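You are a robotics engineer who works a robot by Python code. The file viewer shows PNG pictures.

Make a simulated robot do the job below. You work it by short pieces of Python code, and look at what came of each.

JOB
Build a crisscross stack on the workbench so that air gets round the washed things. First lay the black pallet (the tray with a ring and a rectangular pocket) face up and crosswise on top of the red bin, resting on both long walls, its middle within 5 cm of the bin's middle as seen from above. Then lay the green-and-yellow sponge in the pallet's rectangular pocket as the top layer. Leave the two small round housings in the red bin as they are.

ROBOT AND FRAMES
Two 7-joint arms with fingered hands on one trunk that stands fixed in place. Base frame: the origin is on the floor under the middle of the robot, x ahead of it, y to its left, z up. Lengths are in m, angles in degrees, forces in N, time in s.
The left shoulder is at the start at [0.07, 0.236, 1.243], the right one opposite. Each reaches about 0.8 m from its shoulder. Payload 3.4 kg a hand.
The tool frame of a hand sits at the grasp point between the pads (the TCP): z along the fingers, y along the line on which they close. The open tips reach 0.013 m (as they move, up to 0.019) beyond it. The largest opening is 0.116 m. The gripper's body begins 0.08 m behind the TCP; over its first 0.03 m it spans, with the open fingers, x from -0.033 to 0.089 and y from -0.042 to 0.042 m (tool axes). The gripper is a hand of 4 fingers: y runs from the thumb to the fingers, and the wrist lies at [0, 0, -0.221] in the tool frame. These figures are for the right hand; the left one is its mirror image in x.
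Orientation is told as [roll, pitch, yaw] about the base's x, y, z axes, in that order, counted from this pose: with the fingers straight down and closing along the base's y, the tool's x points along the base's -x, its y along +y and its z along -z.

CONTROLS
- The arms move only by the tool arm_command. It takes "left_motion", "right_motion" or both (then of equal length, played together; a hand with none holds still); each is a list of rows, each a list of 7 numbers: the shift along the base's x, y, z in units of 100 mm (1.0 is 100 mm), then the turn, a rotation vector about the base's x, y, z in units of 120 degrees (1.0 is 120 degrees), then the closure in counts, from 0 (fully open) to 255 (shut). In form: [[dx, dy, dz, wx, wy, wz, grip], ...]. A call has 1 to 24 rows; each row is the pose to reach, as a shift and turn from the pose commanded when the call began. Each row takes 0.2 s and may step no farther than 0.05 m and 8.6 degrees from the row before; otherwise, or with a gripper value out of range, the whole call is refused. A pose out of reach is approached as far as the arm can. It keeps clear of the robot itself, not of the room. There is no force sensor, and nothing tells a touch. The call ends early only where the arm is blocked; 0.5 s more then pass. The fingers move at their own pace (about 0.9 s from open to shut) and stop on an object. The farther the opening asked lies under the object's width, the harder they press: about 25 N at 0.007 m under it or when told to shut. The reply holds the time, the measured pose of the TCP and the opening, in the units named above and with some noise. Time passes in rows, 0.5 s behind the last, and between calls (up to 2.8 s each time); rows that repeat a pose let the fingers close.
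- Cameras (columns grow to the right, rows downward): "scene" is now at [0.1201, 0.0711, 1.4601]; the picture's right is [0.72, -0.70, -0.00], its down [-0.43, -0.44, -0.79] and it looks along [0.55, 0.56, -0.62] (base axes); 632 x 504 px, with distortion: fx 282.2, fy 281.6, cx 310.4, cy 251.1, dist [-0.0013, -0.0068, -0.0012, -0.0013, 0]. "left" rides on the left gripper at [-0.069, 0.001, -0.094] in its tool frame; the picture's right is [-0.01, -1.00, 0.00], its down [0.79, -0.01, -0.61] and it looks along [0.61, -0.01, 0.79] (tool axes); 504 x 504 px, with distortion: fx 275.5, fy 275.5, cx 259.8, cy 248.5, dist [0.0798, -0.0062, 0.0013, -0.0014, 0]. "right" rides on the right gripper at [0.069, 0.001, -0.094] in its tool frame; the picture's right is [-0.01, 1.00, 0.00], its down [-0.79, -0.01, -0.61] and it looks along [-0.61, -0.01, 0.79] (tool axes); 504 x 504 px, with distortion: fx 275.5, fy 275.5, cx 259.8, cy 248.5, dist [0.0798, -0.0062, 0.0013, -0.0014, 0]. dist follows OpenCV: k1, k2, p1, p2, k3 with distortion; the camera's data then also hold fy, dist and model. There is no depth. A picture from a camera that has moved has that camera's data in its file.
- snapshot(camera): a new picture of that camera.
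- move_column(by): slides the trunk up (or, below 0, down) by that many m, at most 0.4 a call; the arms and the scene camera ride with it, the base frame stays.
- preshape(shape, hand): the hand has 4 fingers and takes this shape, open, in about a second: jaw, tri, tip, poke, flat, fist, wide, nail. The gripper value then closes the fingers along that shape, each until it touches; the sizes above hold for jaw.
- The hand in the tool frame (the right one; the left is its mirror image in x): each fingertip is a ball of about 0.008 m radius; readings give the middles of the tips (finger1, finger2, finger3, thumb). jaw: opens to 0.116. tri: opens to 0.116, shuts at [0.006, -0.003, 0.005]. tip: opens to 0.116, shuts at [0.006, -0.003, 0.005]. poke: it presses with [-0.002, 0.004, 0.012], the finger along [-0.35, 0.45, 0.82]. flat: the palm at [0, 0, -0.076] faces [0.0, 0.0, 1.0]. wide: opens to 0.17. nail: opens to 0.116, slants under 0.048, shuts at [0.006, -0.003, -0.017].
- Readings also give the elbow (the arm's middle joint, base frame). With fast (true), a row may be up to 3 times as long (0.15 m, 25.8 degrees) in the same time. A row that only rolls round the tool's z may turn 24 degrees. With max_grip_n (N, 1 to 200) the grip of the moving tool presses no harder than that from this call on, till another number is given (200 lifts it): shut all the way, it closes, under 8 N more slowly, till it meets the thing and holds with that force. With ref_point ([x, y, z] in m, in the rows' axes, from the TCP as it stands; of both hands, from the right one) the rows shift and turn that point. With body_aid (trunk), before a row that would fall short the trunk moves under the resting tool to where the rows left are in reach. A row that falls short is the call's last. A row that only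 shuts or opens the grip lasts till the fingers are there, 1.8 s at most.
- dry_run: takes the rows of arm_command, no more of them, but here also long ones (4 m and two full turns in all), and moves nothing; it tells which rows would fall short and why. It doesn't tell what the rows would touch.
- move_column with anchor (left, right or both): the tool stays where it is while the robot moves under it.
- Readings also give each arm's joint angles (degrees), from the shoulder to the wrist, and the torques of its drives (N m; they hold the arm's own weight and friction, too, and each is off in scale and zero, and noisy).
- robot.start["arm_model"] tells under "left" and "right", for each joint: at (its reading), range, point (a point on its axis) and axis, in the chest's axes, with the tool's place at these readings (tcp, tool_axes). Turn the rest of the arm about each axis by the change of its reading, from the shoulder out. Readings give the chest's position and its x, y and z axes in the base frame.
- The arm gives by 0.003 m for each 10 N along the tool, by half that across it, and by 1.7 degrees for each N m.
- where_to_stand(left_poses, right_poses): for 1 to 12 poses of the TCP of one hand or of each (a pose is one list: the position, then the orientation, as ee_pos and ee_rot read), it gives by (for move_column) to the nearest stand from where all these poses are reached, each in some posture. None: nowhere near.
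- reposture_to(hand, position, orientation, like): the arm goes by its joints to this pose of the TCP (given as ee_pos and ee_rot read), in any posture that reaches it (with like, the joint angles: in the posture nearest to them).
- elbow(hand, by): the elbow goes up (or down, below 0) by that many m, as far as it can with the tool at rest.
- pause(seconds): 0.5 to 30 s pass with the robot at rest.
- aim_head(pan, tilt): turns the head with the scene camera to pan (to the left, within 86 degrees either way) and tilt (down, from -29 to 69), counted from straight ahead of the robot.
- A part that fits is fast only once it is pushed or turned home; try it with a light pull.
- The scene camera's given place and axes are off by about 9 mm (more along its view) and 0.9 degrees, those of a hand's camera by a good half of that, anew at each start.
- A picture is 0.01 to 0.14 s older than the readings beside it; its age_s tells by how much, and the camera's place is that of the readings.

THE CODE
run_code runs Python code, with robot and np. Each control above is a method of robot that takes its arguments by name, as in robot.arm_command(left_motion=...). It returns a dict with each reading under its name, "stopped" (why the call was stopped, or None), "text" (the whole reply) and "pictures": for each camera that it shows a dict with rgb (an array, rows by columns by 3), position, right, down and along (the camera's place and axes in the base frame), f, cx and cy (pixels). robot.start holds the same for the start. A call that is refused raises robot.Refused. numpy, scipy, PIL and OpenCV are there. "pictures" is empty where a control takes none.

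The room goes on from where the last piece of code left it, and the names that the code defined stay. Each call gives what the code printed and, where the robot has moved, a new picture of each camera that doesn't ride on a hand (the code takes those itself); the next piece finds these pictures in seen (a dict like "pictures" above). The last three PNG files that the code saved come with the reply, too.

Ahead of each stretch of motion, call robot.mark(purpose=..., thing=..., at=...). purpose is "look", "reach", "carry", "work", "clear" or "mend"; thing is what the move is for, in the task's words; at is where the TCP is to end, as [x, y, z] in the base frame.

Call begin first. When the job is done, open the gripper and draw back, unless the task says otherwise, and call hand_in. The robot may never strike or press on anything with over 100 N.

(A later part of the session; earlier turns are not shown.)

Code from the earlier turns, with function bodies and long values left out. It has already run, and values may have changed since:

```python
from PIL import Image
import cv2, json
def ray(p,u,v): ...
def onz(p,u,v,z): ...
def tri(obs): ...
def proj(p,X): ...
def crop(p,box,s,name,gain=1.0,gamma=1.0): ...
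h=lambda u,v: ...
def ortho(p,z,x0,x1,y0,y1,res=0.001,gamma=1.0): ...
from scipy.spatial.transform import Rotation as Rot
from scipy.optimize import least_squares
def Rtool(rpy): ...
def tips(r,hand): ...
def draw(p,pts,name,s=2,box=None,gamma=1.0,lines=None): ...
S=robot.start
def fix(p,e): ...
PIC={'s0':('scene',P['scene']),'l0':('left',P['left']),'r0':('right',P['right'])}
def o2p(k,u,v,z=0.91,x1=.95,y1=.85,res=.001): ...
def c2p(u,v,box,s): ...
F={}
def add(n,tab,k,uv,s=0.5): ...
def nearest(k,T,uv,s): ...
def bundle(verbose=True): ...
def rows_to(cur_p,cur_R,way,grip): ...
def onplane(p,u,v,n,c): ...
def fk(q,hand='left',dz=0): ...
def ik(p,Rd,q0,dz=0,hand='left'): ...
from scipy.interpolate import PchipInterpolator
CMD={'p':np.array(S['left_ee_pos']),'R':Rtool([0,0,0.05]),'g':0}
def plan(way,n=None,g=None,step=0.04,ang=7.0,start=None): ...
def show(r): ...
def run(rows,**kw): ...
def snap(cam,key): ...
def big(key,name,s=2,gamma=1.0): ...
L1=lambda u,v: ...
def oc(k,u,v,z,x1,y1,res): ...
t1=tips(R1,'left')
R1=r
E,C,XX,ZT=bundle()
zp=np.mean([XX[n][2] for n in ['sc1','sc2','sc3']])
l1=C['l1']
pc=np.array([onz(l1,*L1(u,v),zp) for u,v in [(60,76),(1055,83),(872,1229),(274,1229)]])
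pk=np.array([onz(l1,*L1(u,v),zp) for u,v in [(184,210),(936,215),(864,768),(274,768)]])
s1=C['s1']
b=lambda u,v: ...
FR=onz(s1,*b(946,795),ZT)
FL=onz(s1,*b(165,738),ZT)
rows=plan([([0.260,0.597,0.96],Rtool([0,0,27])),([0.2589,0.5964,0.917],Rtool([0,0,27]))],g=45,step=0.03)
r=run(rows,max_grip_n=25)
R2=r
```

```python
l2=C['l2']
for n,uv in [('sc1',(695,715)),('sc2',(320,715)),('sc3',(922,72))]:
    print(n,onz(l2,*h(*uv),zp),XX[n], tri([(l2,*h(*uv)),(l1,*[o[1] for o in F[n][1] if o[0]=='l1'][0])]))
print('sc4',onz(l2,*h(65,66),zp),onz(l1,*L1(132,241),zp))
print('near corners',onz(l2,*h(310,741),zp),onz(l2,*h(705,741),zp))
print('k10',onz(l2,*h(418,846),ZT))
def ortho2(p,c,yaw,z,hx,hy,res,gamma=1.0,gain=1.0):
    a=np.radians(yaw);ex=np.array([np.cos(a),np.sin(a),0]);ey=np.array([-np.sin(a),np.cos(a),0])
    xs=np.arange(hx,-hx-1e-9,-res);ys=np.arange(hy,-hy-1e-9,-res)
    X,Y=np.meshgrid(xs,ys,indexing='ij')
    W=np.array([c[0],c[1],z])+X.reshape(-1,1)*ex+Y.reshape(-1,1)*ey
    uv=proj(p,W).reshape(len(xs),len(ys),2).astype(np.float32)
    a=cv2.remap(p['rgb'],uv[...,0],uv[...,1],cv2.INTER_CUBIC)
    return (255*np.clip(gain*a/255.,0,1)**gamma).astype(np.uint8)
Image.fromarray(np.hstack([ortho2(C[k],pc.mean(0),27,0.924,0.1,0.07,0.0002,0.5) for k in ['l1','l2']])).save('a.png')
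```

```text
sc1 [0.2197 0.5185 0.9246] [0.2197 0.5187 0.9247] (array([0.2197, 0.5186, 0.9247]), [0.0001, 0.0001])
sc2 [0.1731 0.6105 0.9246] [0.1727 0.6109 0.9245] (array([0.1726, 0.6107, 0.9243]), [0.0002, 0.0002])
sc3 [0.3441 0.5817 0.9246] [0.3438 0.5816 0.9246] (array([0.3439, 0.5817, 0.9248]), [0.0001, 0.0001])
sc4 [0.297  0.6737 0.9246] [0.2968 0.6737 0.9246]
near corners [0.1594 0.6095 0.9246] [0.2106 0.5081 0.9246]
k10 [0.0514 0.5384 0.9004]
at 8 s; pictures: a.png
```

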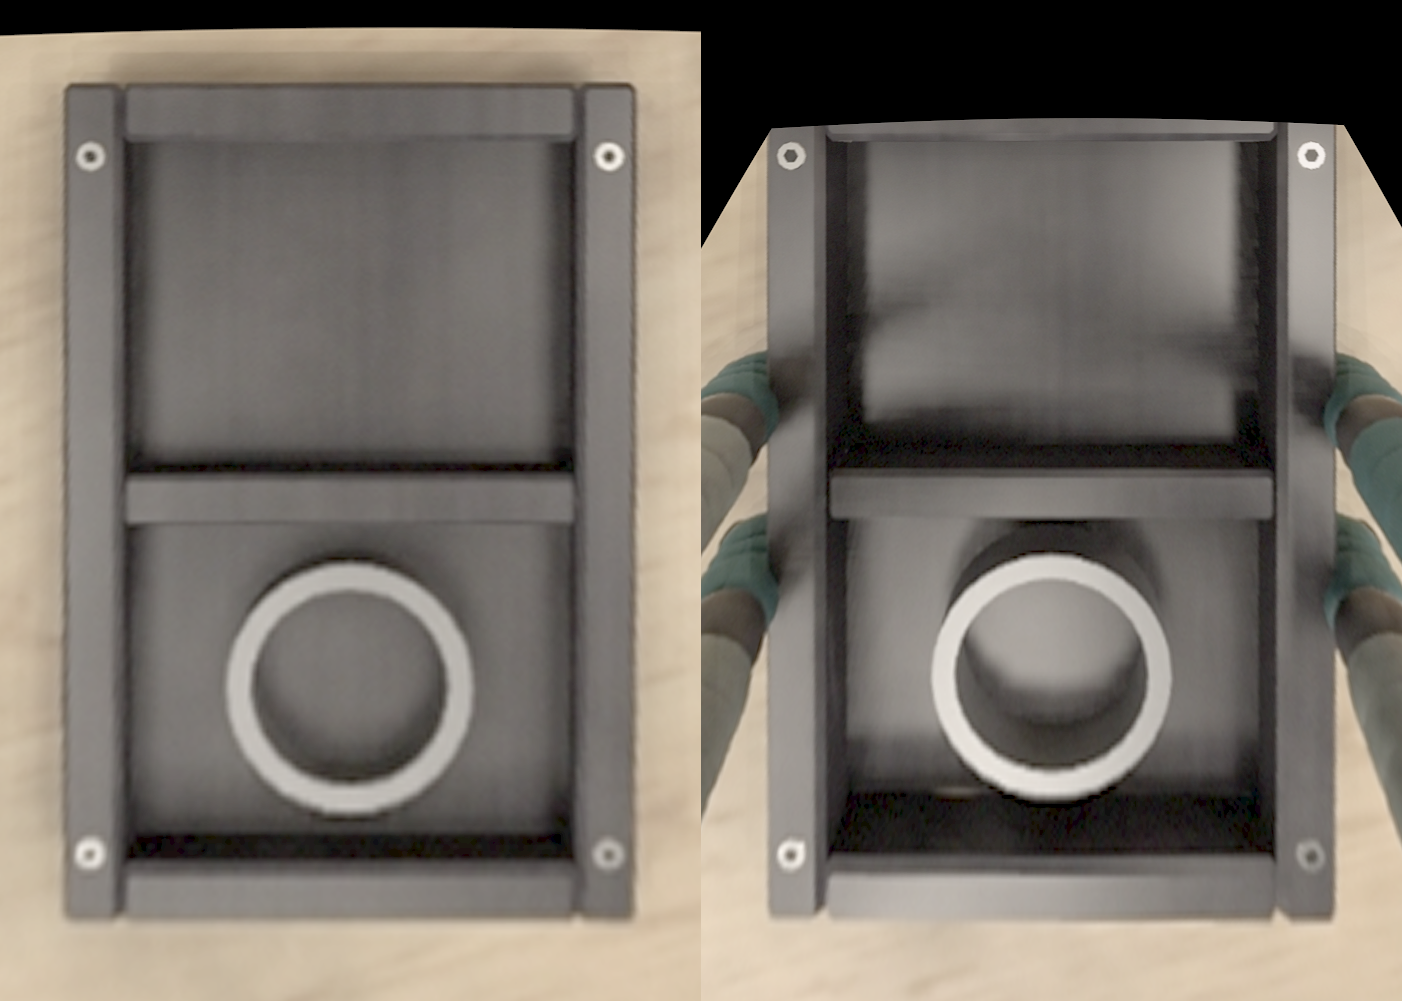

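```python
robot.mark(purpose='carry',thing='black pallet',at=[0.509,0.439,1.038])
rows=plan([([0.260,0.596,0.975],Rtool([0,0,27])),([0.30,0.57,1.062],Rtool([0,0,30])),([0.42,0.495,1.082],Rtool([0,0,37])),([0.509,0.439,1.062],Rtool([0,0,40.9]))],step=0.033)
print(len(rows),robot.dry_run(left_motion=rows)['text'])
r=run(rows);R3=r
snap('left','l3');snap('scene','s3');snap('right','r3');big('l3','a.png',2,0.7);crop(PIC['s3'][1],(245,195,395,325),8,'b.png',1.1,0.7);big('r3','c.png')
```

```text
17 every row is in reach
left fingertips at the last pose, as now bent (base frame): [[0.479, 0.501, 1.058], [0.451, 0.476, 1.058], [0.536, 0.378, 1.057], [0.564, 0.403, 1.057]]
stopped None
clock 12.0
left_ee_pos [0.5089, 0.4384, 1.0624]
left_ee_rot [0.3, 0.1, 40.9]
left_opening 0.0
left_fingertips [[-0.019, 0.0039, 0.0047], [0.0187, 0.0053, 0.0042], [0.0185, -0.0057, 0.0055], [-0.0189, -0.005, 0.0029]]
left_joint angles [64.0, 60.4, -44.4, 79.3, -107.6, 109.4, -38.4]
left_joint torques [10.36, 4.17, 5.11, 1.68, 0.0, -0.18, 0.08]
left_elbow [0.2155, 0.4637, 1.1964]
chest position [0.0042, 0.002, 1.2429]
cmd [0.509 0.439 1.062] [ 0.   0.  40.9]
at 12 s; pictures: scene, a.png, b.png, c.png
```

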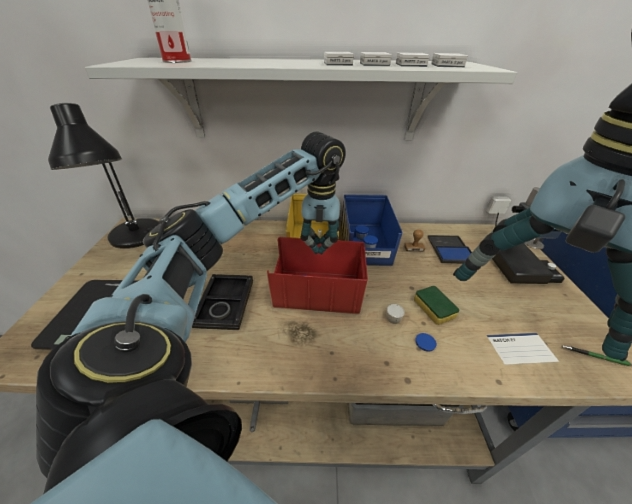

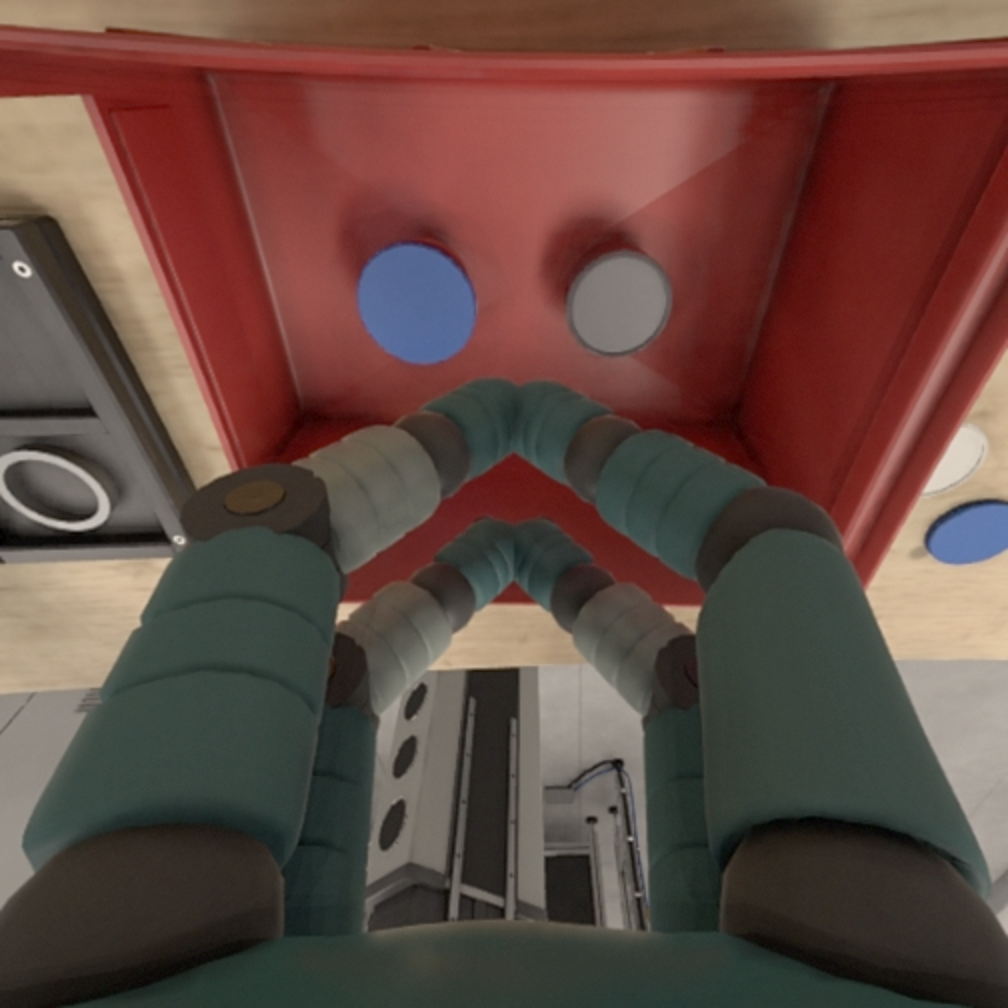

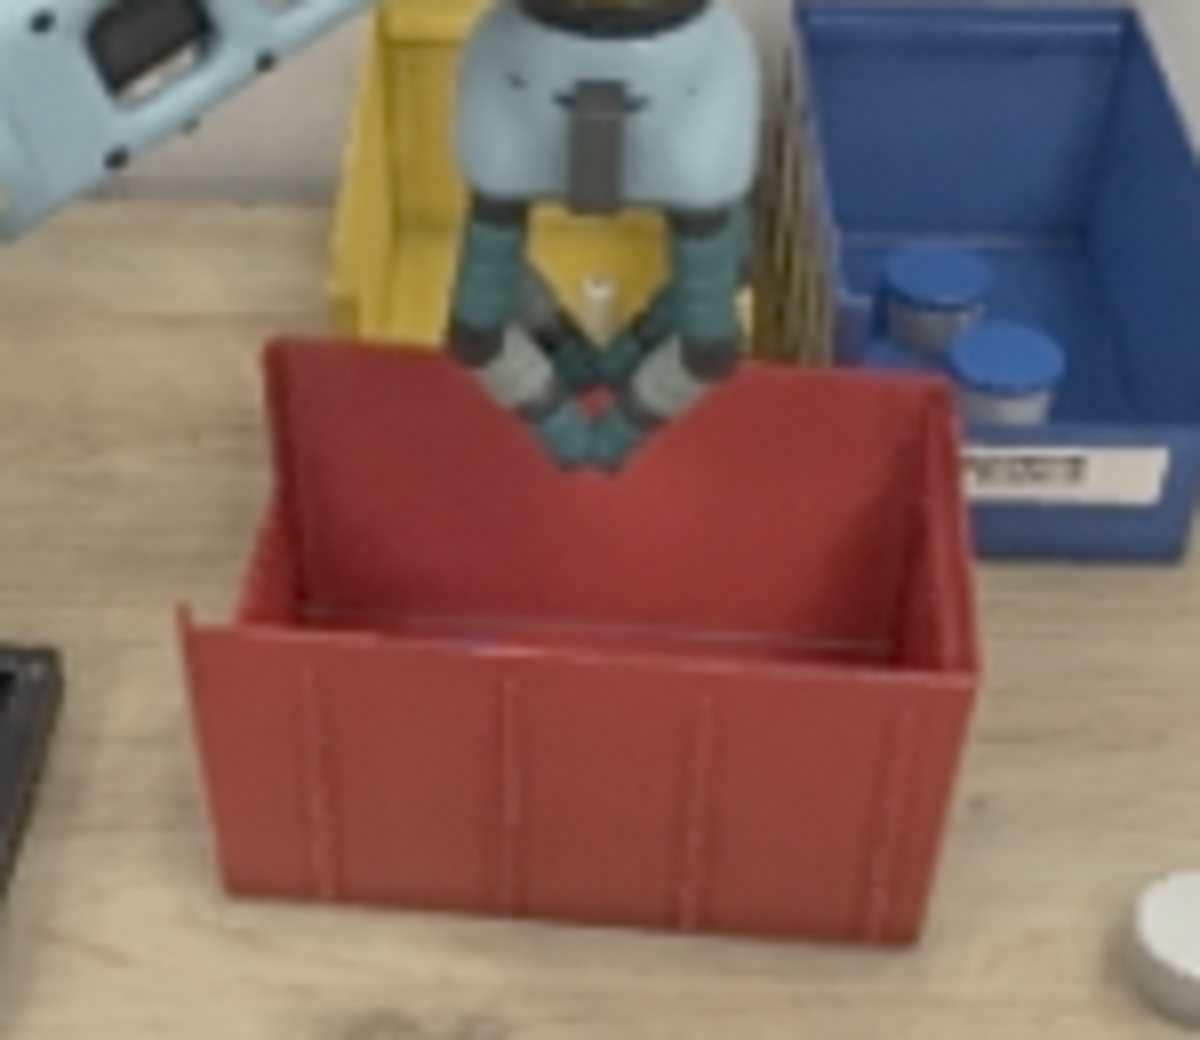

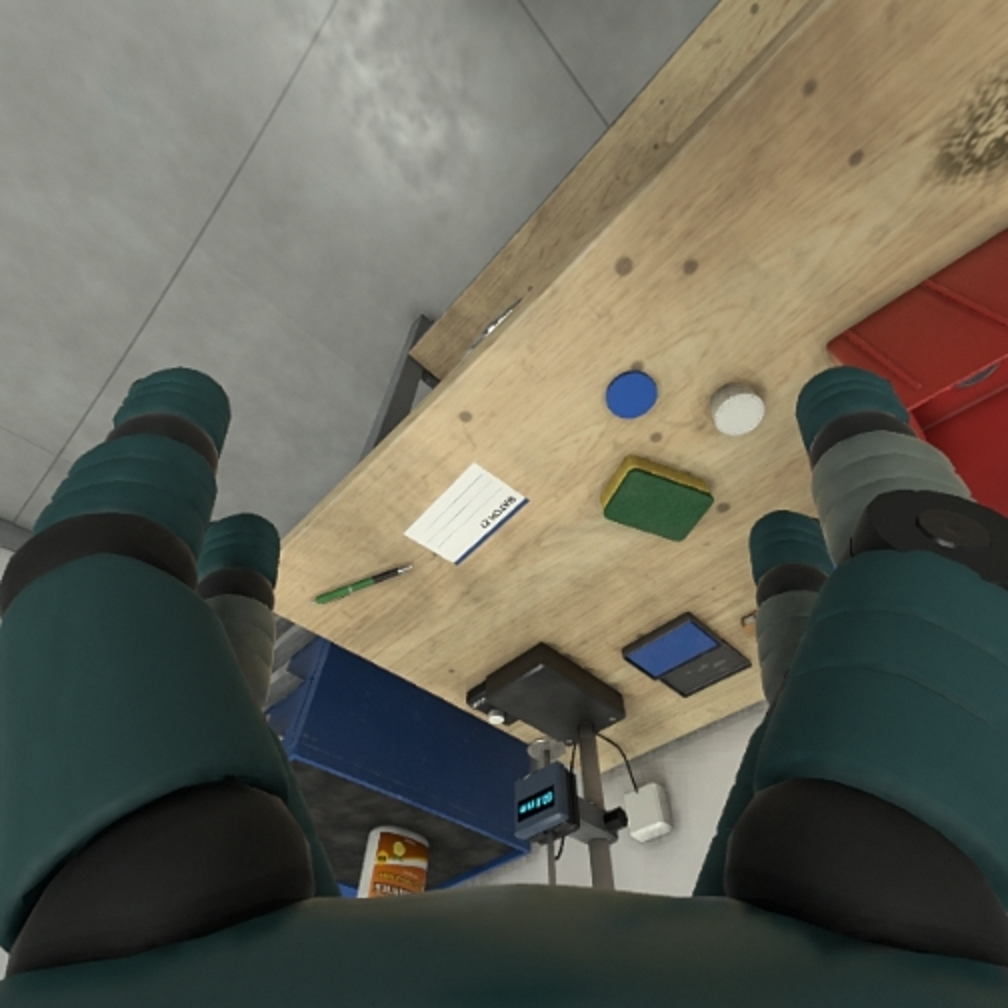

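```python
l3=C['l3'];s3=C['s3']
print('screws',onz(l3,*h(22,268),zp),onz(l3,*h(179,540),zp))
a1,a2=onz(l3,*h(22,268),zp),onz(l3,*h(179,540),zp);d=a1-a2;print(np.linalg.norm(d),np.degrees(np.arctan2(d[1],d[0])))
Image.fromarray(np.hstack([ortho(C[k],0.924,0.13,0.45,0.42,0.72,0.0005,0.6) for k in ['s3','l3']])).save('a.png')
# side view of the fingers (jaw open, 0.116) in the plane of the near fingers
def sideview(p,pos,R,xoff,res=0.0002):
    ys=np.arange(0.1,-0.1,-res);zs=np.arange(-0.11,0.03,res)
    Z,Y=np.meshgrid(zs,ys,indexing='ij')
    W=np.array(pos)+np.stack([np.full(Z.size,xoff),Y.ravel(),Z.ravel()],1)@R.T
    uv=proj(p,W).reshape(len(zs),len(ys),2).astype(np.float32)
    return (255*(cv2.remap(p['rgb'],uv[...,0],uv[...,1],cv2.INTER_CUBIC)/255.)**0.7).astype(np.uint8)
Image.fromarray(np.vstack([sideview(C['s0'],S['left_ee_pos'],Rtool(S['left_ee_rot']),0.019),sideview(C['l2'],R2['left_ee_pos'],Rtool(R2['left_ee_rot']),-0.019)])).save('b.png')
print(R2['text'])
print(R3['text'])
```

```text
screws [0.3844 0.5861 0.9246] [0.2825 0.4897 0.9246]
0.14027224291416876 43.393586211841516
clock: 8.0
left_ee_pos: [0.2606, 0.5967, 0.9181]
left_ee_rot: [0.0, -0.3, 26.8]
left_opening: 0.1117
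left_shape: wide
left_fingertips: [[-0.019, 0.0668, 0.0047], [0.0186, 0.0675, 0.0037], [0.0188, -0.0633, 0.0044], [-0.02, -0.0628, 0.0044]]
left_joint angles: [44.2, 112.9, -79.1, 99.9, -77.3, 55.9, -78.3]
left_joint torques: [1.81, 8.04, 4.0, -0.8, 0.2, -0.15, 0.04]
left_elbow: [0.0181, 0.4999, 1.3061]
right_ee_pos: [0.4106, 0.0408, 1.2666]
right_ee_rot: [0.0, 0.1, 0.0]
right_opening: 0.1159
right_shape: jaw
right_fingertips: [[0.0197, 0.0664, 0.005], [-0.0189, 0.0656, 0.005], [-0.0202, -0.0651, 0.0052], [0.0192, -0.0659, 0.0049]]
right_joint angles: [111.4, 2.3, -70.0, 72.4, 105.9, -115.3, -12.5]
right_joint torques: [11.81, 0.92, 5.24, -1.02, 0.02, -0.06, 0.03]
right_elbow: [0.3222, -0.2196, 1.3519]
left joints allow a turn about the tool's z of: [90.0, -250.0]
trunk travel left (down, up): [-0.75, 0.19]
chest position: [0.0025, 0.0019, 1.2428]
chest axes: [[1.0, 0.0, -0.0017], [0.0, 1.0, -0.0018], [0.0017, 0.0018, 1.0]]
head pan, tilt: [45.7, 37.9]
clock: 12.0
left_ee_pos: [0.5089, 0.4384, 1.0624]
left_ee_rot: [0.3, 0.1, 40.9]
left_opening: 0.0
left_shape: wide
left_fingertips: [[-0.019, 0.0039, 0.0047], [0.0187, 0.0053, 0.0042], [0.0185, -0.0057, 0.0055], [-0.0189, -0.005, 0.0029]]
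left_joint angles: [64.0, 60.4, -44.4, 79.3, -107.6, 109.4, -38.4]
left_joint torques: [10.36, 4.17, 5.11, 1.68, 0.0, -0.18, 0.08]
left_elbow: [0.2155, 0.4637, 1.1964]
right_ee_pos: [0.4107, 0.0411, 1.2666]
right_ee_rot: [0.0, 0.1, 0.0]
right_opening: 0.1159
right_shape: jaw
right_fingertips: [[0.0197, 0.0664, 0.005], [-0.0189, 0.0656, 0.005], [-0.0202, -0.0651, 0.0052], [0.0192, -0.0659, 0.0049]]
right_joint angles: [111.4, 2.3, -69.9, 72.7, 106.0, -115.3, -12.1]
right_joint torques: [11.69, 1.16, 5.23, -0.52, -0.01, -0.02, 0.04]
right_elbow: [0.3222, -0.2196, 1.3519]
left joints allow a turn about the tool's z of: [130.0, -210.0]
trunk travel left (down, up): [-0.75, 0.19]
chest position: [0.0042, 0.002, 1.2429]
chest axes: [[1.0, 0.0, -0.003], [0.0, 1.0, -0.0017], [0.003, 0.0017, 1.0]]
head pan, tilt: [45.7, 37.9]
at 12 s; pictures: a.png, b.png
```

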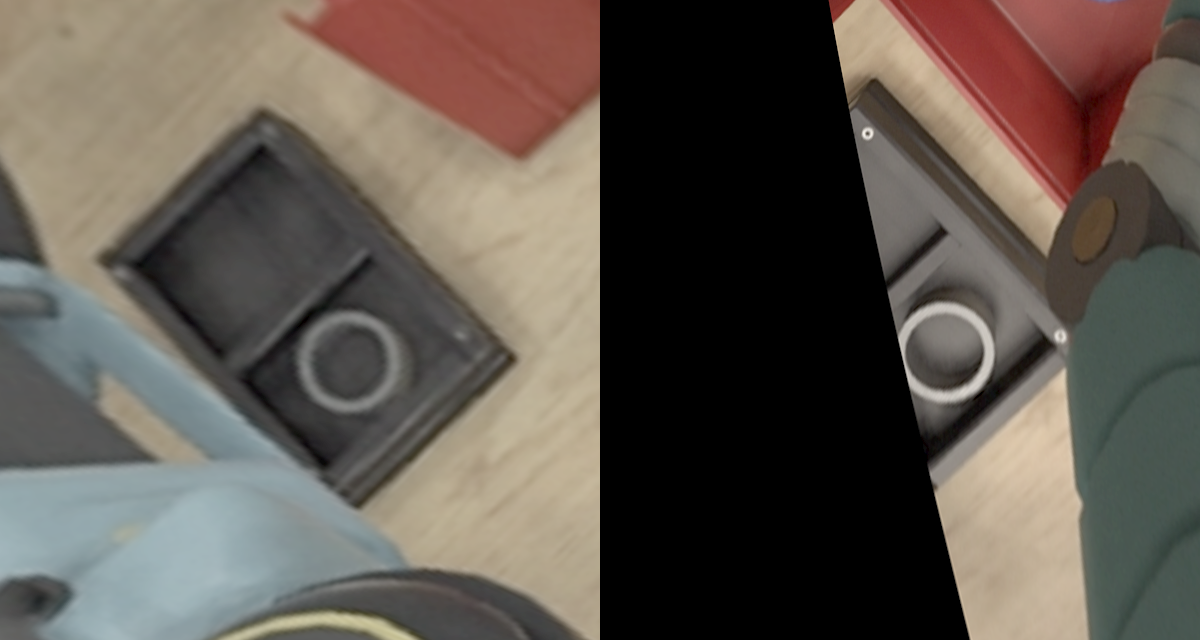

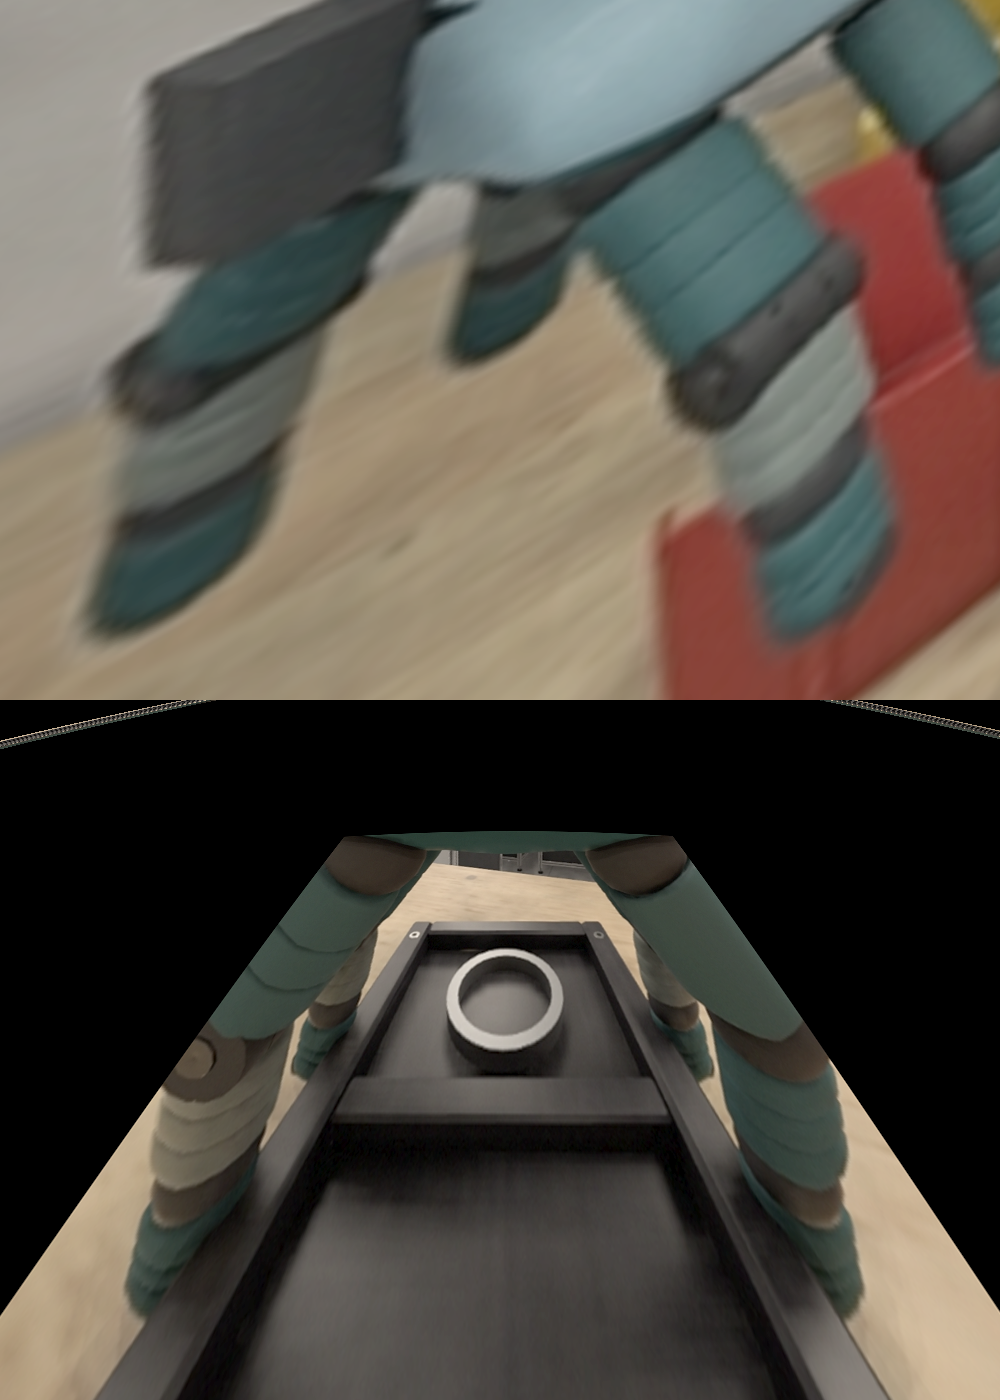

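```python
cb=np.array([0.509,0.439])
for z,n in [(1.021,'a')]:
    Image.fromarray(np.hstack([ortho2(C[k],cb,40.9,z,0.1,0.14,0.0004,0.8) for k in ['s1','l3']])).save(n+'.png')
a=np.radians(40.9);ex=np.array([np.cos(a),np.sin(a),0]);ey=np.array([-np.sin(a),np.cos(a),0])
def loc(X): d=X-np.array([*cb,0]);return np.array([d@ex,d@ey,X[2]])
for z in [1.016,1.019,1.022,1.025]:
    print(z,'near s',loc(onz(s1,*b(600,464),z))[0].round(4),'near l',loc(onz(l3,*h(520,603),z))[0].round(4),'far s',loc(onz(s1,*b(600,130),z))[0].round(4),'far l',loc(onz(l3,*h(520,54),z))[0].round(4),
      'right s',loc(onz(s1,*b(1003,320),z))[1].round(4),'right l',loc(onz(l3,*h(960,435),z))[1].round(4))
print('housings',loc(onz(l3,*h(417,303),0.93)),loc(onz(l3,*h(619,302),0.93)))
```

```text
1.016 near s -0.0679 near l -0.0872 far s 0.0796 far l 0.0708 right s -0.118 right l -0.1245
1.019 near s -0.0711 near l -0.0839 far s 0.0755 far l 0.0708 right s -0.1174 right l -0.1219
1.022 near s -0.0742 near l -0.0806 far s 0.0714 far l 0.0708 right s -0.1167 right l -0.1193
1.025 near s -0.0774 near l -0.0772 far s 0.0673 far l 0.0707 right s -0.1161 right l -0.1166
housings [-0.0043  0.0427  0.93  ] [-0.003  -0.0391  0.93  ]
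at 12 s; pictures: a.png
```

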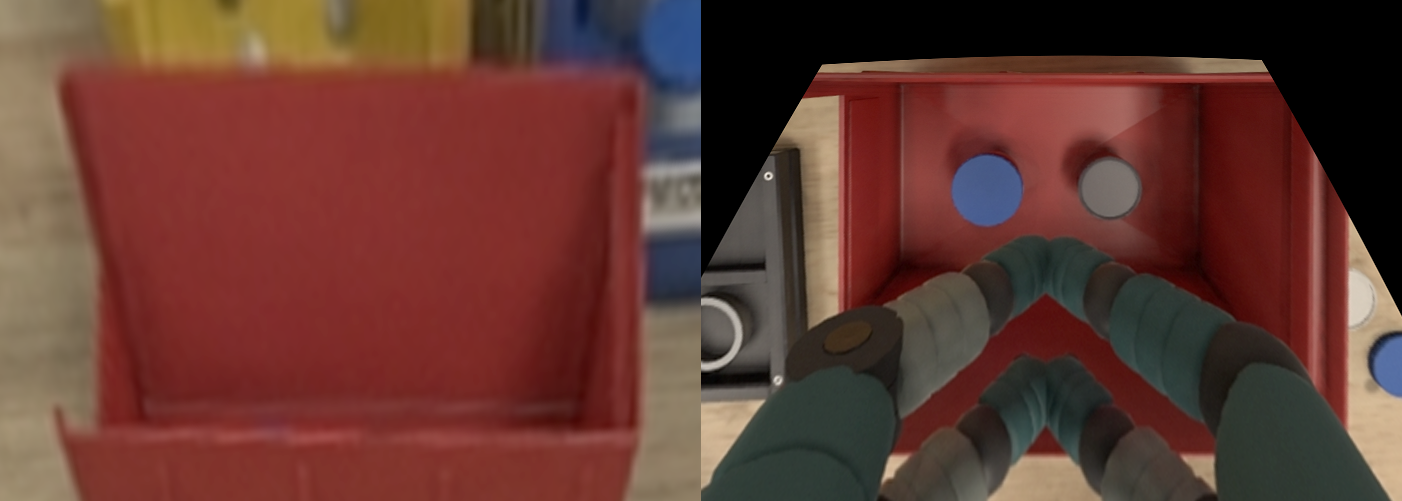

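```python
BIN=np.array([*cb,0])-0.0036*ex-0.002*ey;print(BIN)
yw=np.degrees(np.arctan2(d[1],d[0])) if False else 43.4
a=np.radians(yw);PC=(a1+a2)/2+0.0517*np.array([-np.sin(a),np.cos(a),0]);print(PC)
robot.mark(purpose='mend',thing='black pallet',at=[PC[0],PC[1],0.9155])
Rg=Rtool([0,0,yw])
rows=plan([([0.40,0.515,1.068],Rtool([0,0,42])),([0.315,0.567,1.045],Rg),([PC[0],PC[1],0.975],Rg),([PC[0],PC[1],0.9155],Rg)],g=45,step=0.036)
for i,x in enumerate(rows): x[6]=float(max(45,255-60*(i+1)))
print(len(rows),robot.dry_run(left_motion=rows)['text'])
r=run(rows);R4=r
print(snap('left','l4')['taken']);big('l4','a.png',2,0.7)
for n,uv in [('sc',0)]: pass
draw(C['l4'],[a1,a2],'a.png',2,None,0.7)
```

```text
[0.5076 0.4351 0.    ]
[0.2979 0.5755 0.9246]
14 every row is in reach
left fingertips at the last pose, as now bent (base frame): [[0.309, 0.59, 0.911], [0.28, 0.565, 0.911], [0.287, 0.558, 0.911], [0.315, 0.584, 0.913]]
stopped None
clock 15.3
left_ee_pos [0.2971, 0.5749, 0.9168]
left_ee_rot [0.1, 0.2, 43.2]
left_opening 0.1401
left_fingertips [[-0.0185, 0.0784, -0.0021], [0.0189, 0.0773, -0.0035], [0.0194, -0.0787, -0.0027], [-0.019, -0.0779, -0.003]]
left_joint angles [43.9, 107.1, -74.3, 99.2, -81.3, 59.8, -55.2]
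left_joint torques [2.87, 9.08, 4.7, -1.01, -0.11, -0.17, 0.06]
left_elbow [0.0368, 0.5054, 1.2915]
chest position [0.0025, 0.0023, 1.2432]
cmd [0.2979 0.5755 0.9155] [ 0.   0.  43.4]
at 15 s; pictures: scene, a.png
```

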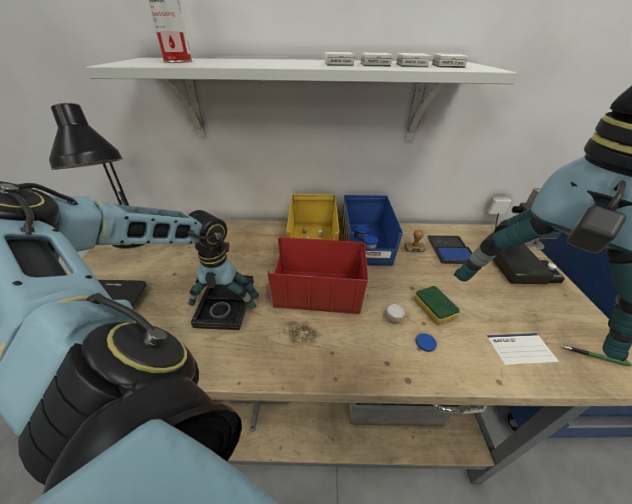

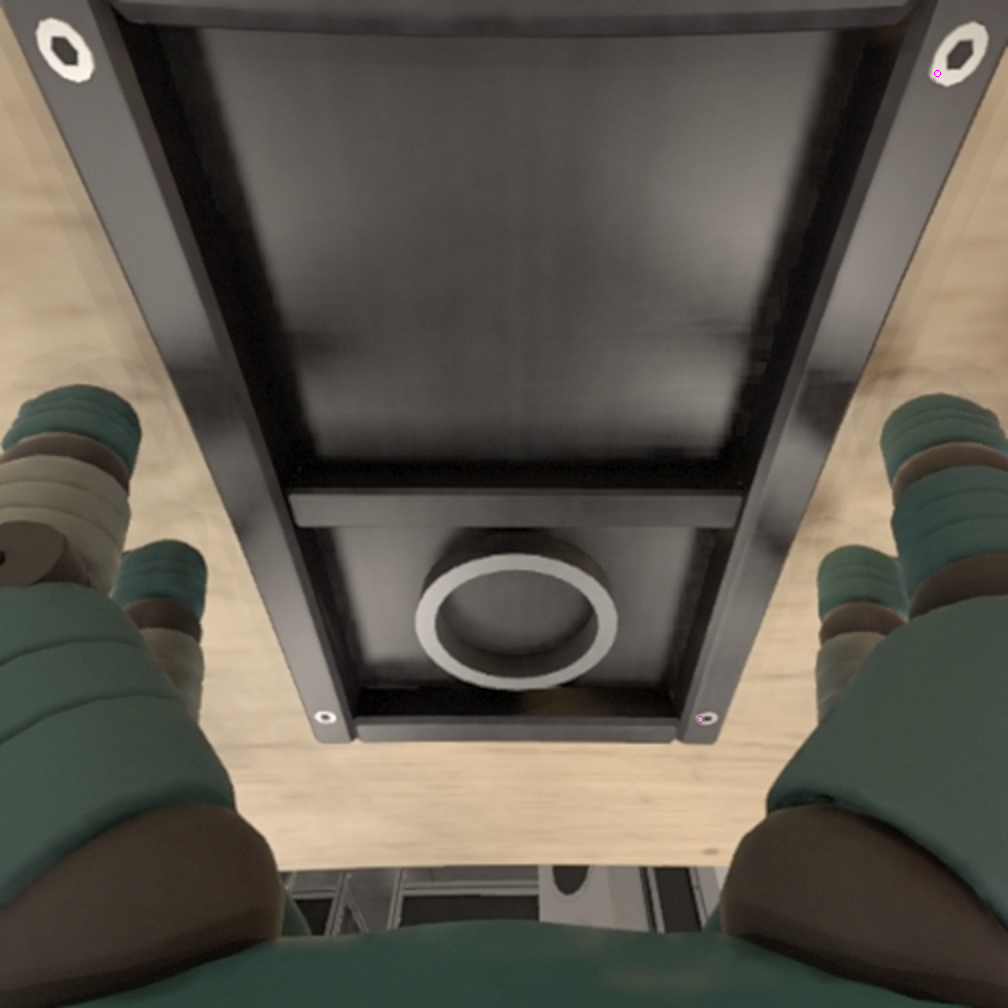

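```python
SCR=np.array([[0.0695,0.0517,0],[0.0695,-0.0517,0],[-0.0695,-0.0517,0],[-0.0695,0.0517,0]])
def screws(key,guess):
    g=PIC[key][1]['rgb'].astype(float).mean(2);out=[]
    for (u,v),rad in zip(guess,[22,22,7,7]):
        for it in range(4):
            yy,xx=np.mgrid[:g.shape[0],:g.shape[1]];m=(xx-u)**2+(yy-v)**2<rad**2
            med=np.median(g[m]);mx=g[m].max()
            w=m&(g>med+0.55*(mx-med))
            n,lab,st,cen=cv2.connectedComponentsWithStats(w.astype(np.uint8))
            i=1+np.argmin([np.hypot(*(cen[j]-[u,v]))+(50 if st[j,4]<4 else 0) for j in range(1,n)])
            u,v=cen[i]
        out.append((u,v))
    return np.array(out)
def pnp(key,uv):
    c=C[key];o=np.array(c['position'])
    def f(x): return (proj(c,Rot.from_euler('xyz',x[3:],degrees=True).apply(SCR)+x[:3])-uv).ravel()
    yaw=np.degrees(np.arctan2(-c['right'][1],-c['right'][0]))-90
    s=least_squares(f,[*(o+0.11*np.array(c['along'])),0,0,yaw],x_scale=[.001]*3+[1]*3)
    return s.x,np.abs(s.fun).max()
G=screws('l4',[h(65,50),h(960,53),h(707,718),h(325,717)]);print(G,pnp('l4',G))
robot.mark(purpose='mend',thing='black pallet',at=[PC[0],PC[1],0.9275])
rows=[[0,0,0,0,0,0,97.],[0,0,0,0,0,0,97.],[0,0,0.05,0,0,0,97.],[0,0,0.12,0,0,0,97.]]
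r=run(rows,max_grip_n=12);R5=r
for i in range(6):
    k=f'l5_{i}';t=snap('left',k)['taken'];G=screws(k,G);print(t,G.round(1).tolist(),pnp(k,G))
big('l5_5','a.png',2,0.7)
```

```text
[[ 32.1327  24.8223]
 [479.0782  26.9487]
 [353.2121 358.5152]
 [162.2759 358.    ]] (array([ 0.3002,  0.5763,  0.9257, -0.0982, -0.0097, 43.4593]), np.float64(0.07265157182013127))
stopped None
clock 17.3
left_ee_pos [0.2969, 0.5759, 0.9291]
left_ee_rot [0.1, 0.0, 43.1]
left_opening 0.1139
left_fingertips [[-0.0185, 0.0662, 0.0042], [0.0191, 0.0663, 0.0046], [0.0193, -0.066, 0.0039], [-0.0188, -0.0651, 0.0041]]
left_joint angles [44.3, 108.3, -73.0, 100.1, -80.9, 61.4, -55.2]
left_joint torques [4.34, 10.06, 6.06, -1.15, 0.03, -0.04, 0.07]
left_elbow [0.0349, 0.5042, 1.2933]
chest position [0.0026, 0.0024, 1.2432]
cmd [0.2979 0.5755 0.9275] [ 0.   0.  43.4]
 [[34.3, 25.1], [470.2, 26.8], [351.1, 355.7], [161.8, 355.5]] (array([ 0.2978,  0.5763,  0.9359, -0.0247,  0.1151, 43.452 ]), np.float64(0.17057437061959035))
 [[34.3, 25.1], [470.2, 26.8], [351.1, 355.7], [161.8, 355.5]] (array([ 0.2978,  0.5763,  0.9359, -0.0224,  0.1171, 43.4499]), np.float64(0.1672127707713571))
 [[34.3, 25.1], [470.2, 26.8], [351.0, 355.8], [161.8, 355.5]] (array([ 0.2978,  0.5763,  0.9359, -0.0569,  0.123 , 43.4501]), np.float64(0.2290852767675915))
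 [[34.3, 25.1], [470.2, 26.8], [351.1, 355.7], [161.8, 355.5]] (array([ 0.2978,  0.5763,  0.9359, -0.0224,  0.1171, 43.4499]), np.float64(0.1672127707713571))
 [[34.3, 25.1], [470.2, 26.9], [351.2, 355.7], [161.8, 355.5]] (array([ 0.2978,  0.5763,  0.9359, -0.0204,  0.1242, 43.4565]), np.float64(0.17134947574766102))
 [[34.3, 25.1], [470.2, 26.8], [351.0, 355.8], [161.8, 355.5]] (array([ 0.2978,  0.5763,  0.9359, -0.0553,  0.1219, 43.4488]), np.float64(0.2245745950722835))
at 17 s; pictures: scene, a.png
```

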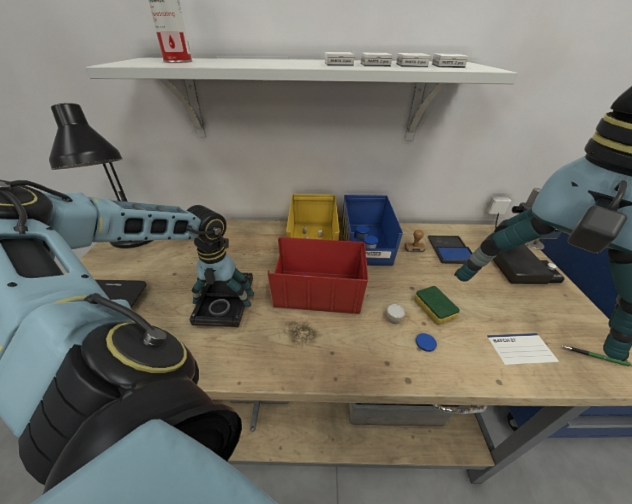

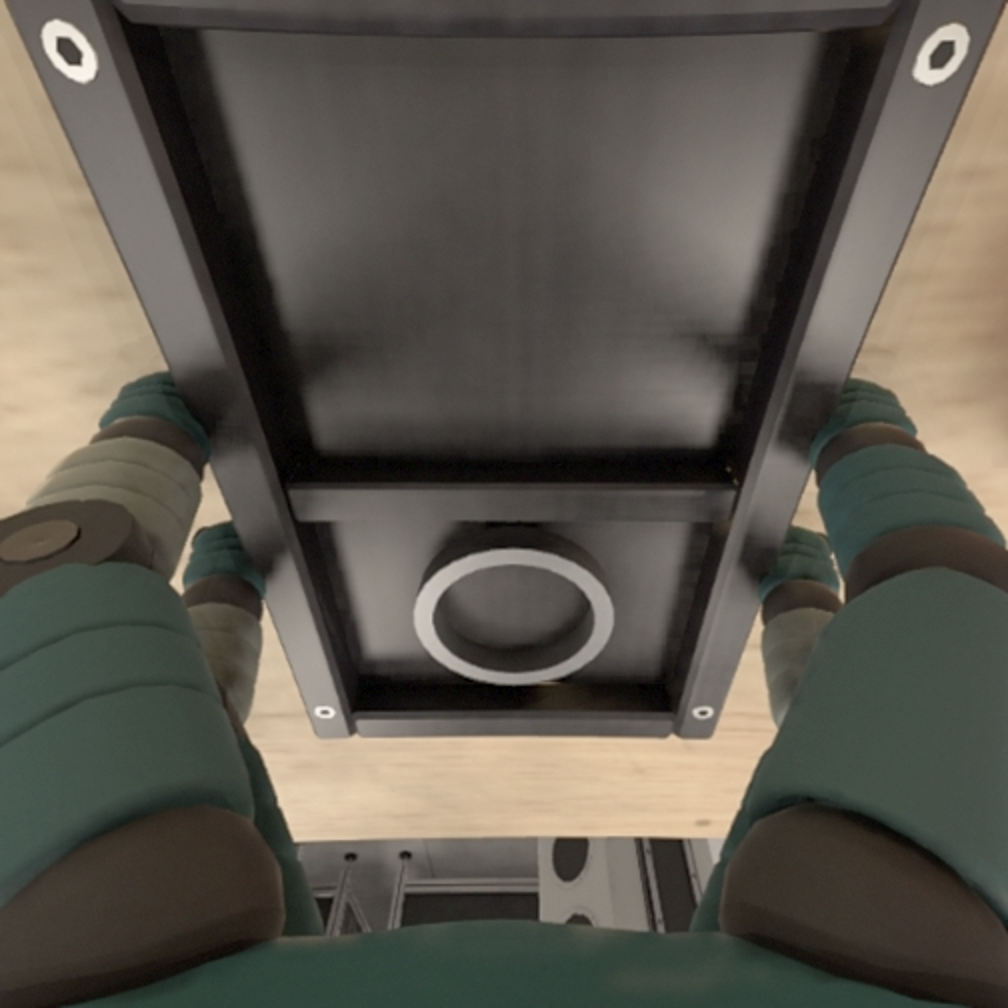

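```python
rr=snap('left','l6');print(rr['text']);G=screws('l6',G);print(G.round(1).tolist(),pnp('l6',G))
r=robot.pause(seconds=1.0);show(r);R6=r
rr=snap('left','l7');G=screws('l7',G);print(G.round(1).tolist(),pnp('l7',G))
```

```text
taken
[[34.3, 25.1], [470.2, 26.8], [351.0, 355.8], [161.8, 355.5]] (array([ 0.2978,  0.5763,  0.9359, -0.0592,  0.121 , 43.4522]), np.float64(0.23244973553943282))
stopped None
clock 18.3
left_ee_pos [0.2971, 0.576, 0.9293]
left_ee_rot [0.1, 0.0, 43.1]
left_opening 0.1139
left_fingertips [[-0.0185, 0.0662, 0.0042], [0.0191, 0.0663, 0.0046], [0.0193, -0.066, 0.0039], [-0.0188, -0.0651, 0.0041]]
left_joint angles [44.3, 108.4, -73.0, 100.2, -80.9, 61.4, -55.2]
left_joint torques [3.99, 9.76, 5.89, -1.24, -0.04, -0.14, 0.04]
left_elbow [0.0349, 0.5042, 1.2933]
chest position [0.0027, 0.0027, 1.2432]
[[34.3, 25.1], [470.3, 26.8], [351.1, 355.7], [161.9, 355.4]] (array([ 0.2979,  0.5763,  0.9359, -0.0717,  0.1169, 43.4643]), np.float64(0.16653713799706793))
at 18 s; pictures: scene
```

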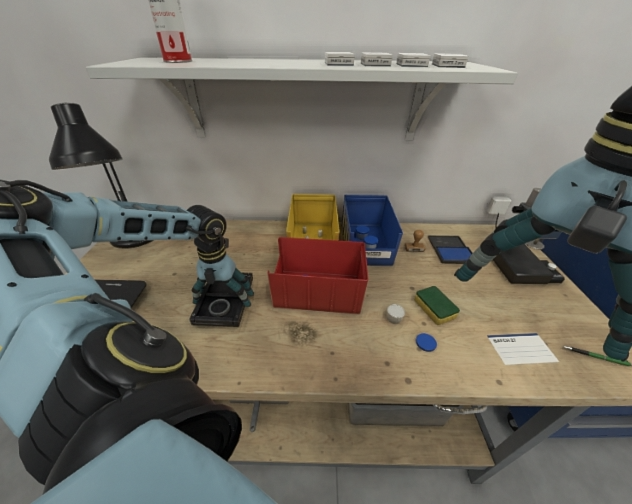

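```python
def gentle(way,n,g=None):
    st=CMD
    ps=np.array([st['p']]+[np.array(w[0],float) for w in way]);Rs=[st['R']]+[w[1] for w in way]
    rv=np.array([Rot.from_matrix(R@st['R'].T).as_rotvec(degrees=True) for R in Rs])
    seg=np.maximum(np.linalg.norm(np.diff(ps,axis=0),axis=1)/.04,np.linalg.norm(np.diff(rv,axis=0),axis=1)/7)
    s=np.concatenate([[0],np.cumsum(seg)]);f=PchipInterpolator(s,np.hstack([ps,rv]))
    t=np.arange(1,n+1)/n;u=0.15*t+0.85*(3*t**2-2*t**3);Y=f(u*s[-1])
    g=st['g'] if g is None else g
    return [[*map(float,(y[:3]-ps[0])*10),*map(float,y[3:]/120),float(g)] for y in Y]
def inhand(key,r):
    global G
    snap('left',key);G=screws(key,G);x,e=pnp(key,G)
    print('pallet',x,round(e,2),'rel tool',(x[:3]-np.array(r['left_ee_pos']))@Rtool(r['left_ee_rot']),G.round(1).tolist());return x
robot.mark(purpose='carry',thing='black pallet',at=[0.5076,0.4351,1.041])
r=run(gentle([([PC[0],PC[1],0.975],Rg)],6));x=inhand('l8',r)
print((pnp('l7',screws('l7',G))[0][:3]-np.array(R6['left_ee_pos']))@Rtool(R6['left_ee_rot']))
```

```text
stopped None
clock 19.8
left_ee_pos [0.2976, 0.5737, 0.9755]
left_ee_rot [0.1, 0.0, 43.1]
left_opening 0.1139
left_fingertips [[-0.0185, 0.0662, 0.0042], [0.0191, 0.0663, 0.0046], [0.0193, -0.066, 0.0039], [-0.0188, -0.0651, 0.0041]]
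left_joint angles [49.7, 112.0, -70.7, 102.7, -79.9, 68.9, -55.5]
left_joint torques [3.82, 8.01, 6.4, -1.54, 0.0, -0.05, 0.0]
left_elbow [0.0148, 0.5007, 1.3049]
chest position [0.003, 0.0033, 1.2458]
cmd [0.2979 0.5755 0.975 ] [ 0.   0.  43.4]
pallet [ 0.2974  0.5742  0.9835 -0.0694 -0.0074 43.4809] 0.31 rel tool [-0.0002  0.0005 -0.008 ] [[34.3, 25.1], [470.1, 26.9], [350.9, 355.6], [162.1, 355.4]]
[-0.0008 -0.0003 -0.0066]
at 20 s; pictures: scene
```

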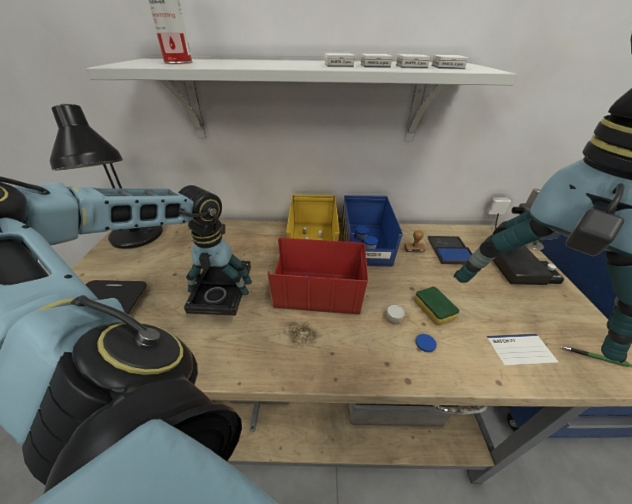

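```python
Rb=Rtool([0,0,40.9])
rows=gentle([([PC[0]+0.001,PC[1],1.02],Rg),([0.32,0.561,1.062],Rtool([0,0,43])),([0.42,0.494,1.072],Rtool([0,0,41.8])),([0.5076,0.4351,1.056],Rb)],22)
print(robot.dry_run(left_motion=rows)['text'])
r=run(rows);R9=r
snap('scene','s9');crop(PIC['s9'][1],(245,195,395,325),8,'b.png',1.1,0.7)
x=inhand('l9',r);big('l9','a.png',2,0.7)
```

```text
every row is in reach
left fingertips at the last pose, as now bent (base frame): [[0.479, 0.496, 1.052], [0.45, 0.472, 1.052], [0.536, 0.372, 1.052], [0.564, 0.397, 1.051]]
stopped None
clock 24.5
left_ee_pos [0.5072, 0.4334, 1.056]
left_ee_rot [0.2, 0.1, 40.6]
left_opening 0.1141
left_fingertips [[-0.0185, 0.0662, 0.0042], [0.0191, 0.0663, 0.0046], [0.0193, -0.066, 0.0039], [-0.0188, -0.0651, 0.0041]]
left_joint angles [62.1, 60.7, -44.0, 81.0, -107.5, 108.2, -37.3]
left_joint torques [12.64, 3.99, 5.85, 1.6, -0.14, -0.16, 0.01]
left_elbow [0.2129, 0.4619, 1.1917]
chest position [0.0034, 0.0026, 1.2469]
cmd [0.5076 0.4351 1.056 ] [ 0.   0.  40.9]
pallet [ 0.5072  0.4344  1.0611  0.0152  0.0908 41.0616] 0.24 rel tool [-0.0007  0.0008 -0.0051] [[35.9, 24.6], [470.2, 26.3], [351.1, 354.7], [162.6, 354.4]]
at 25 s; pictures: scene, b.png, a.png
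```

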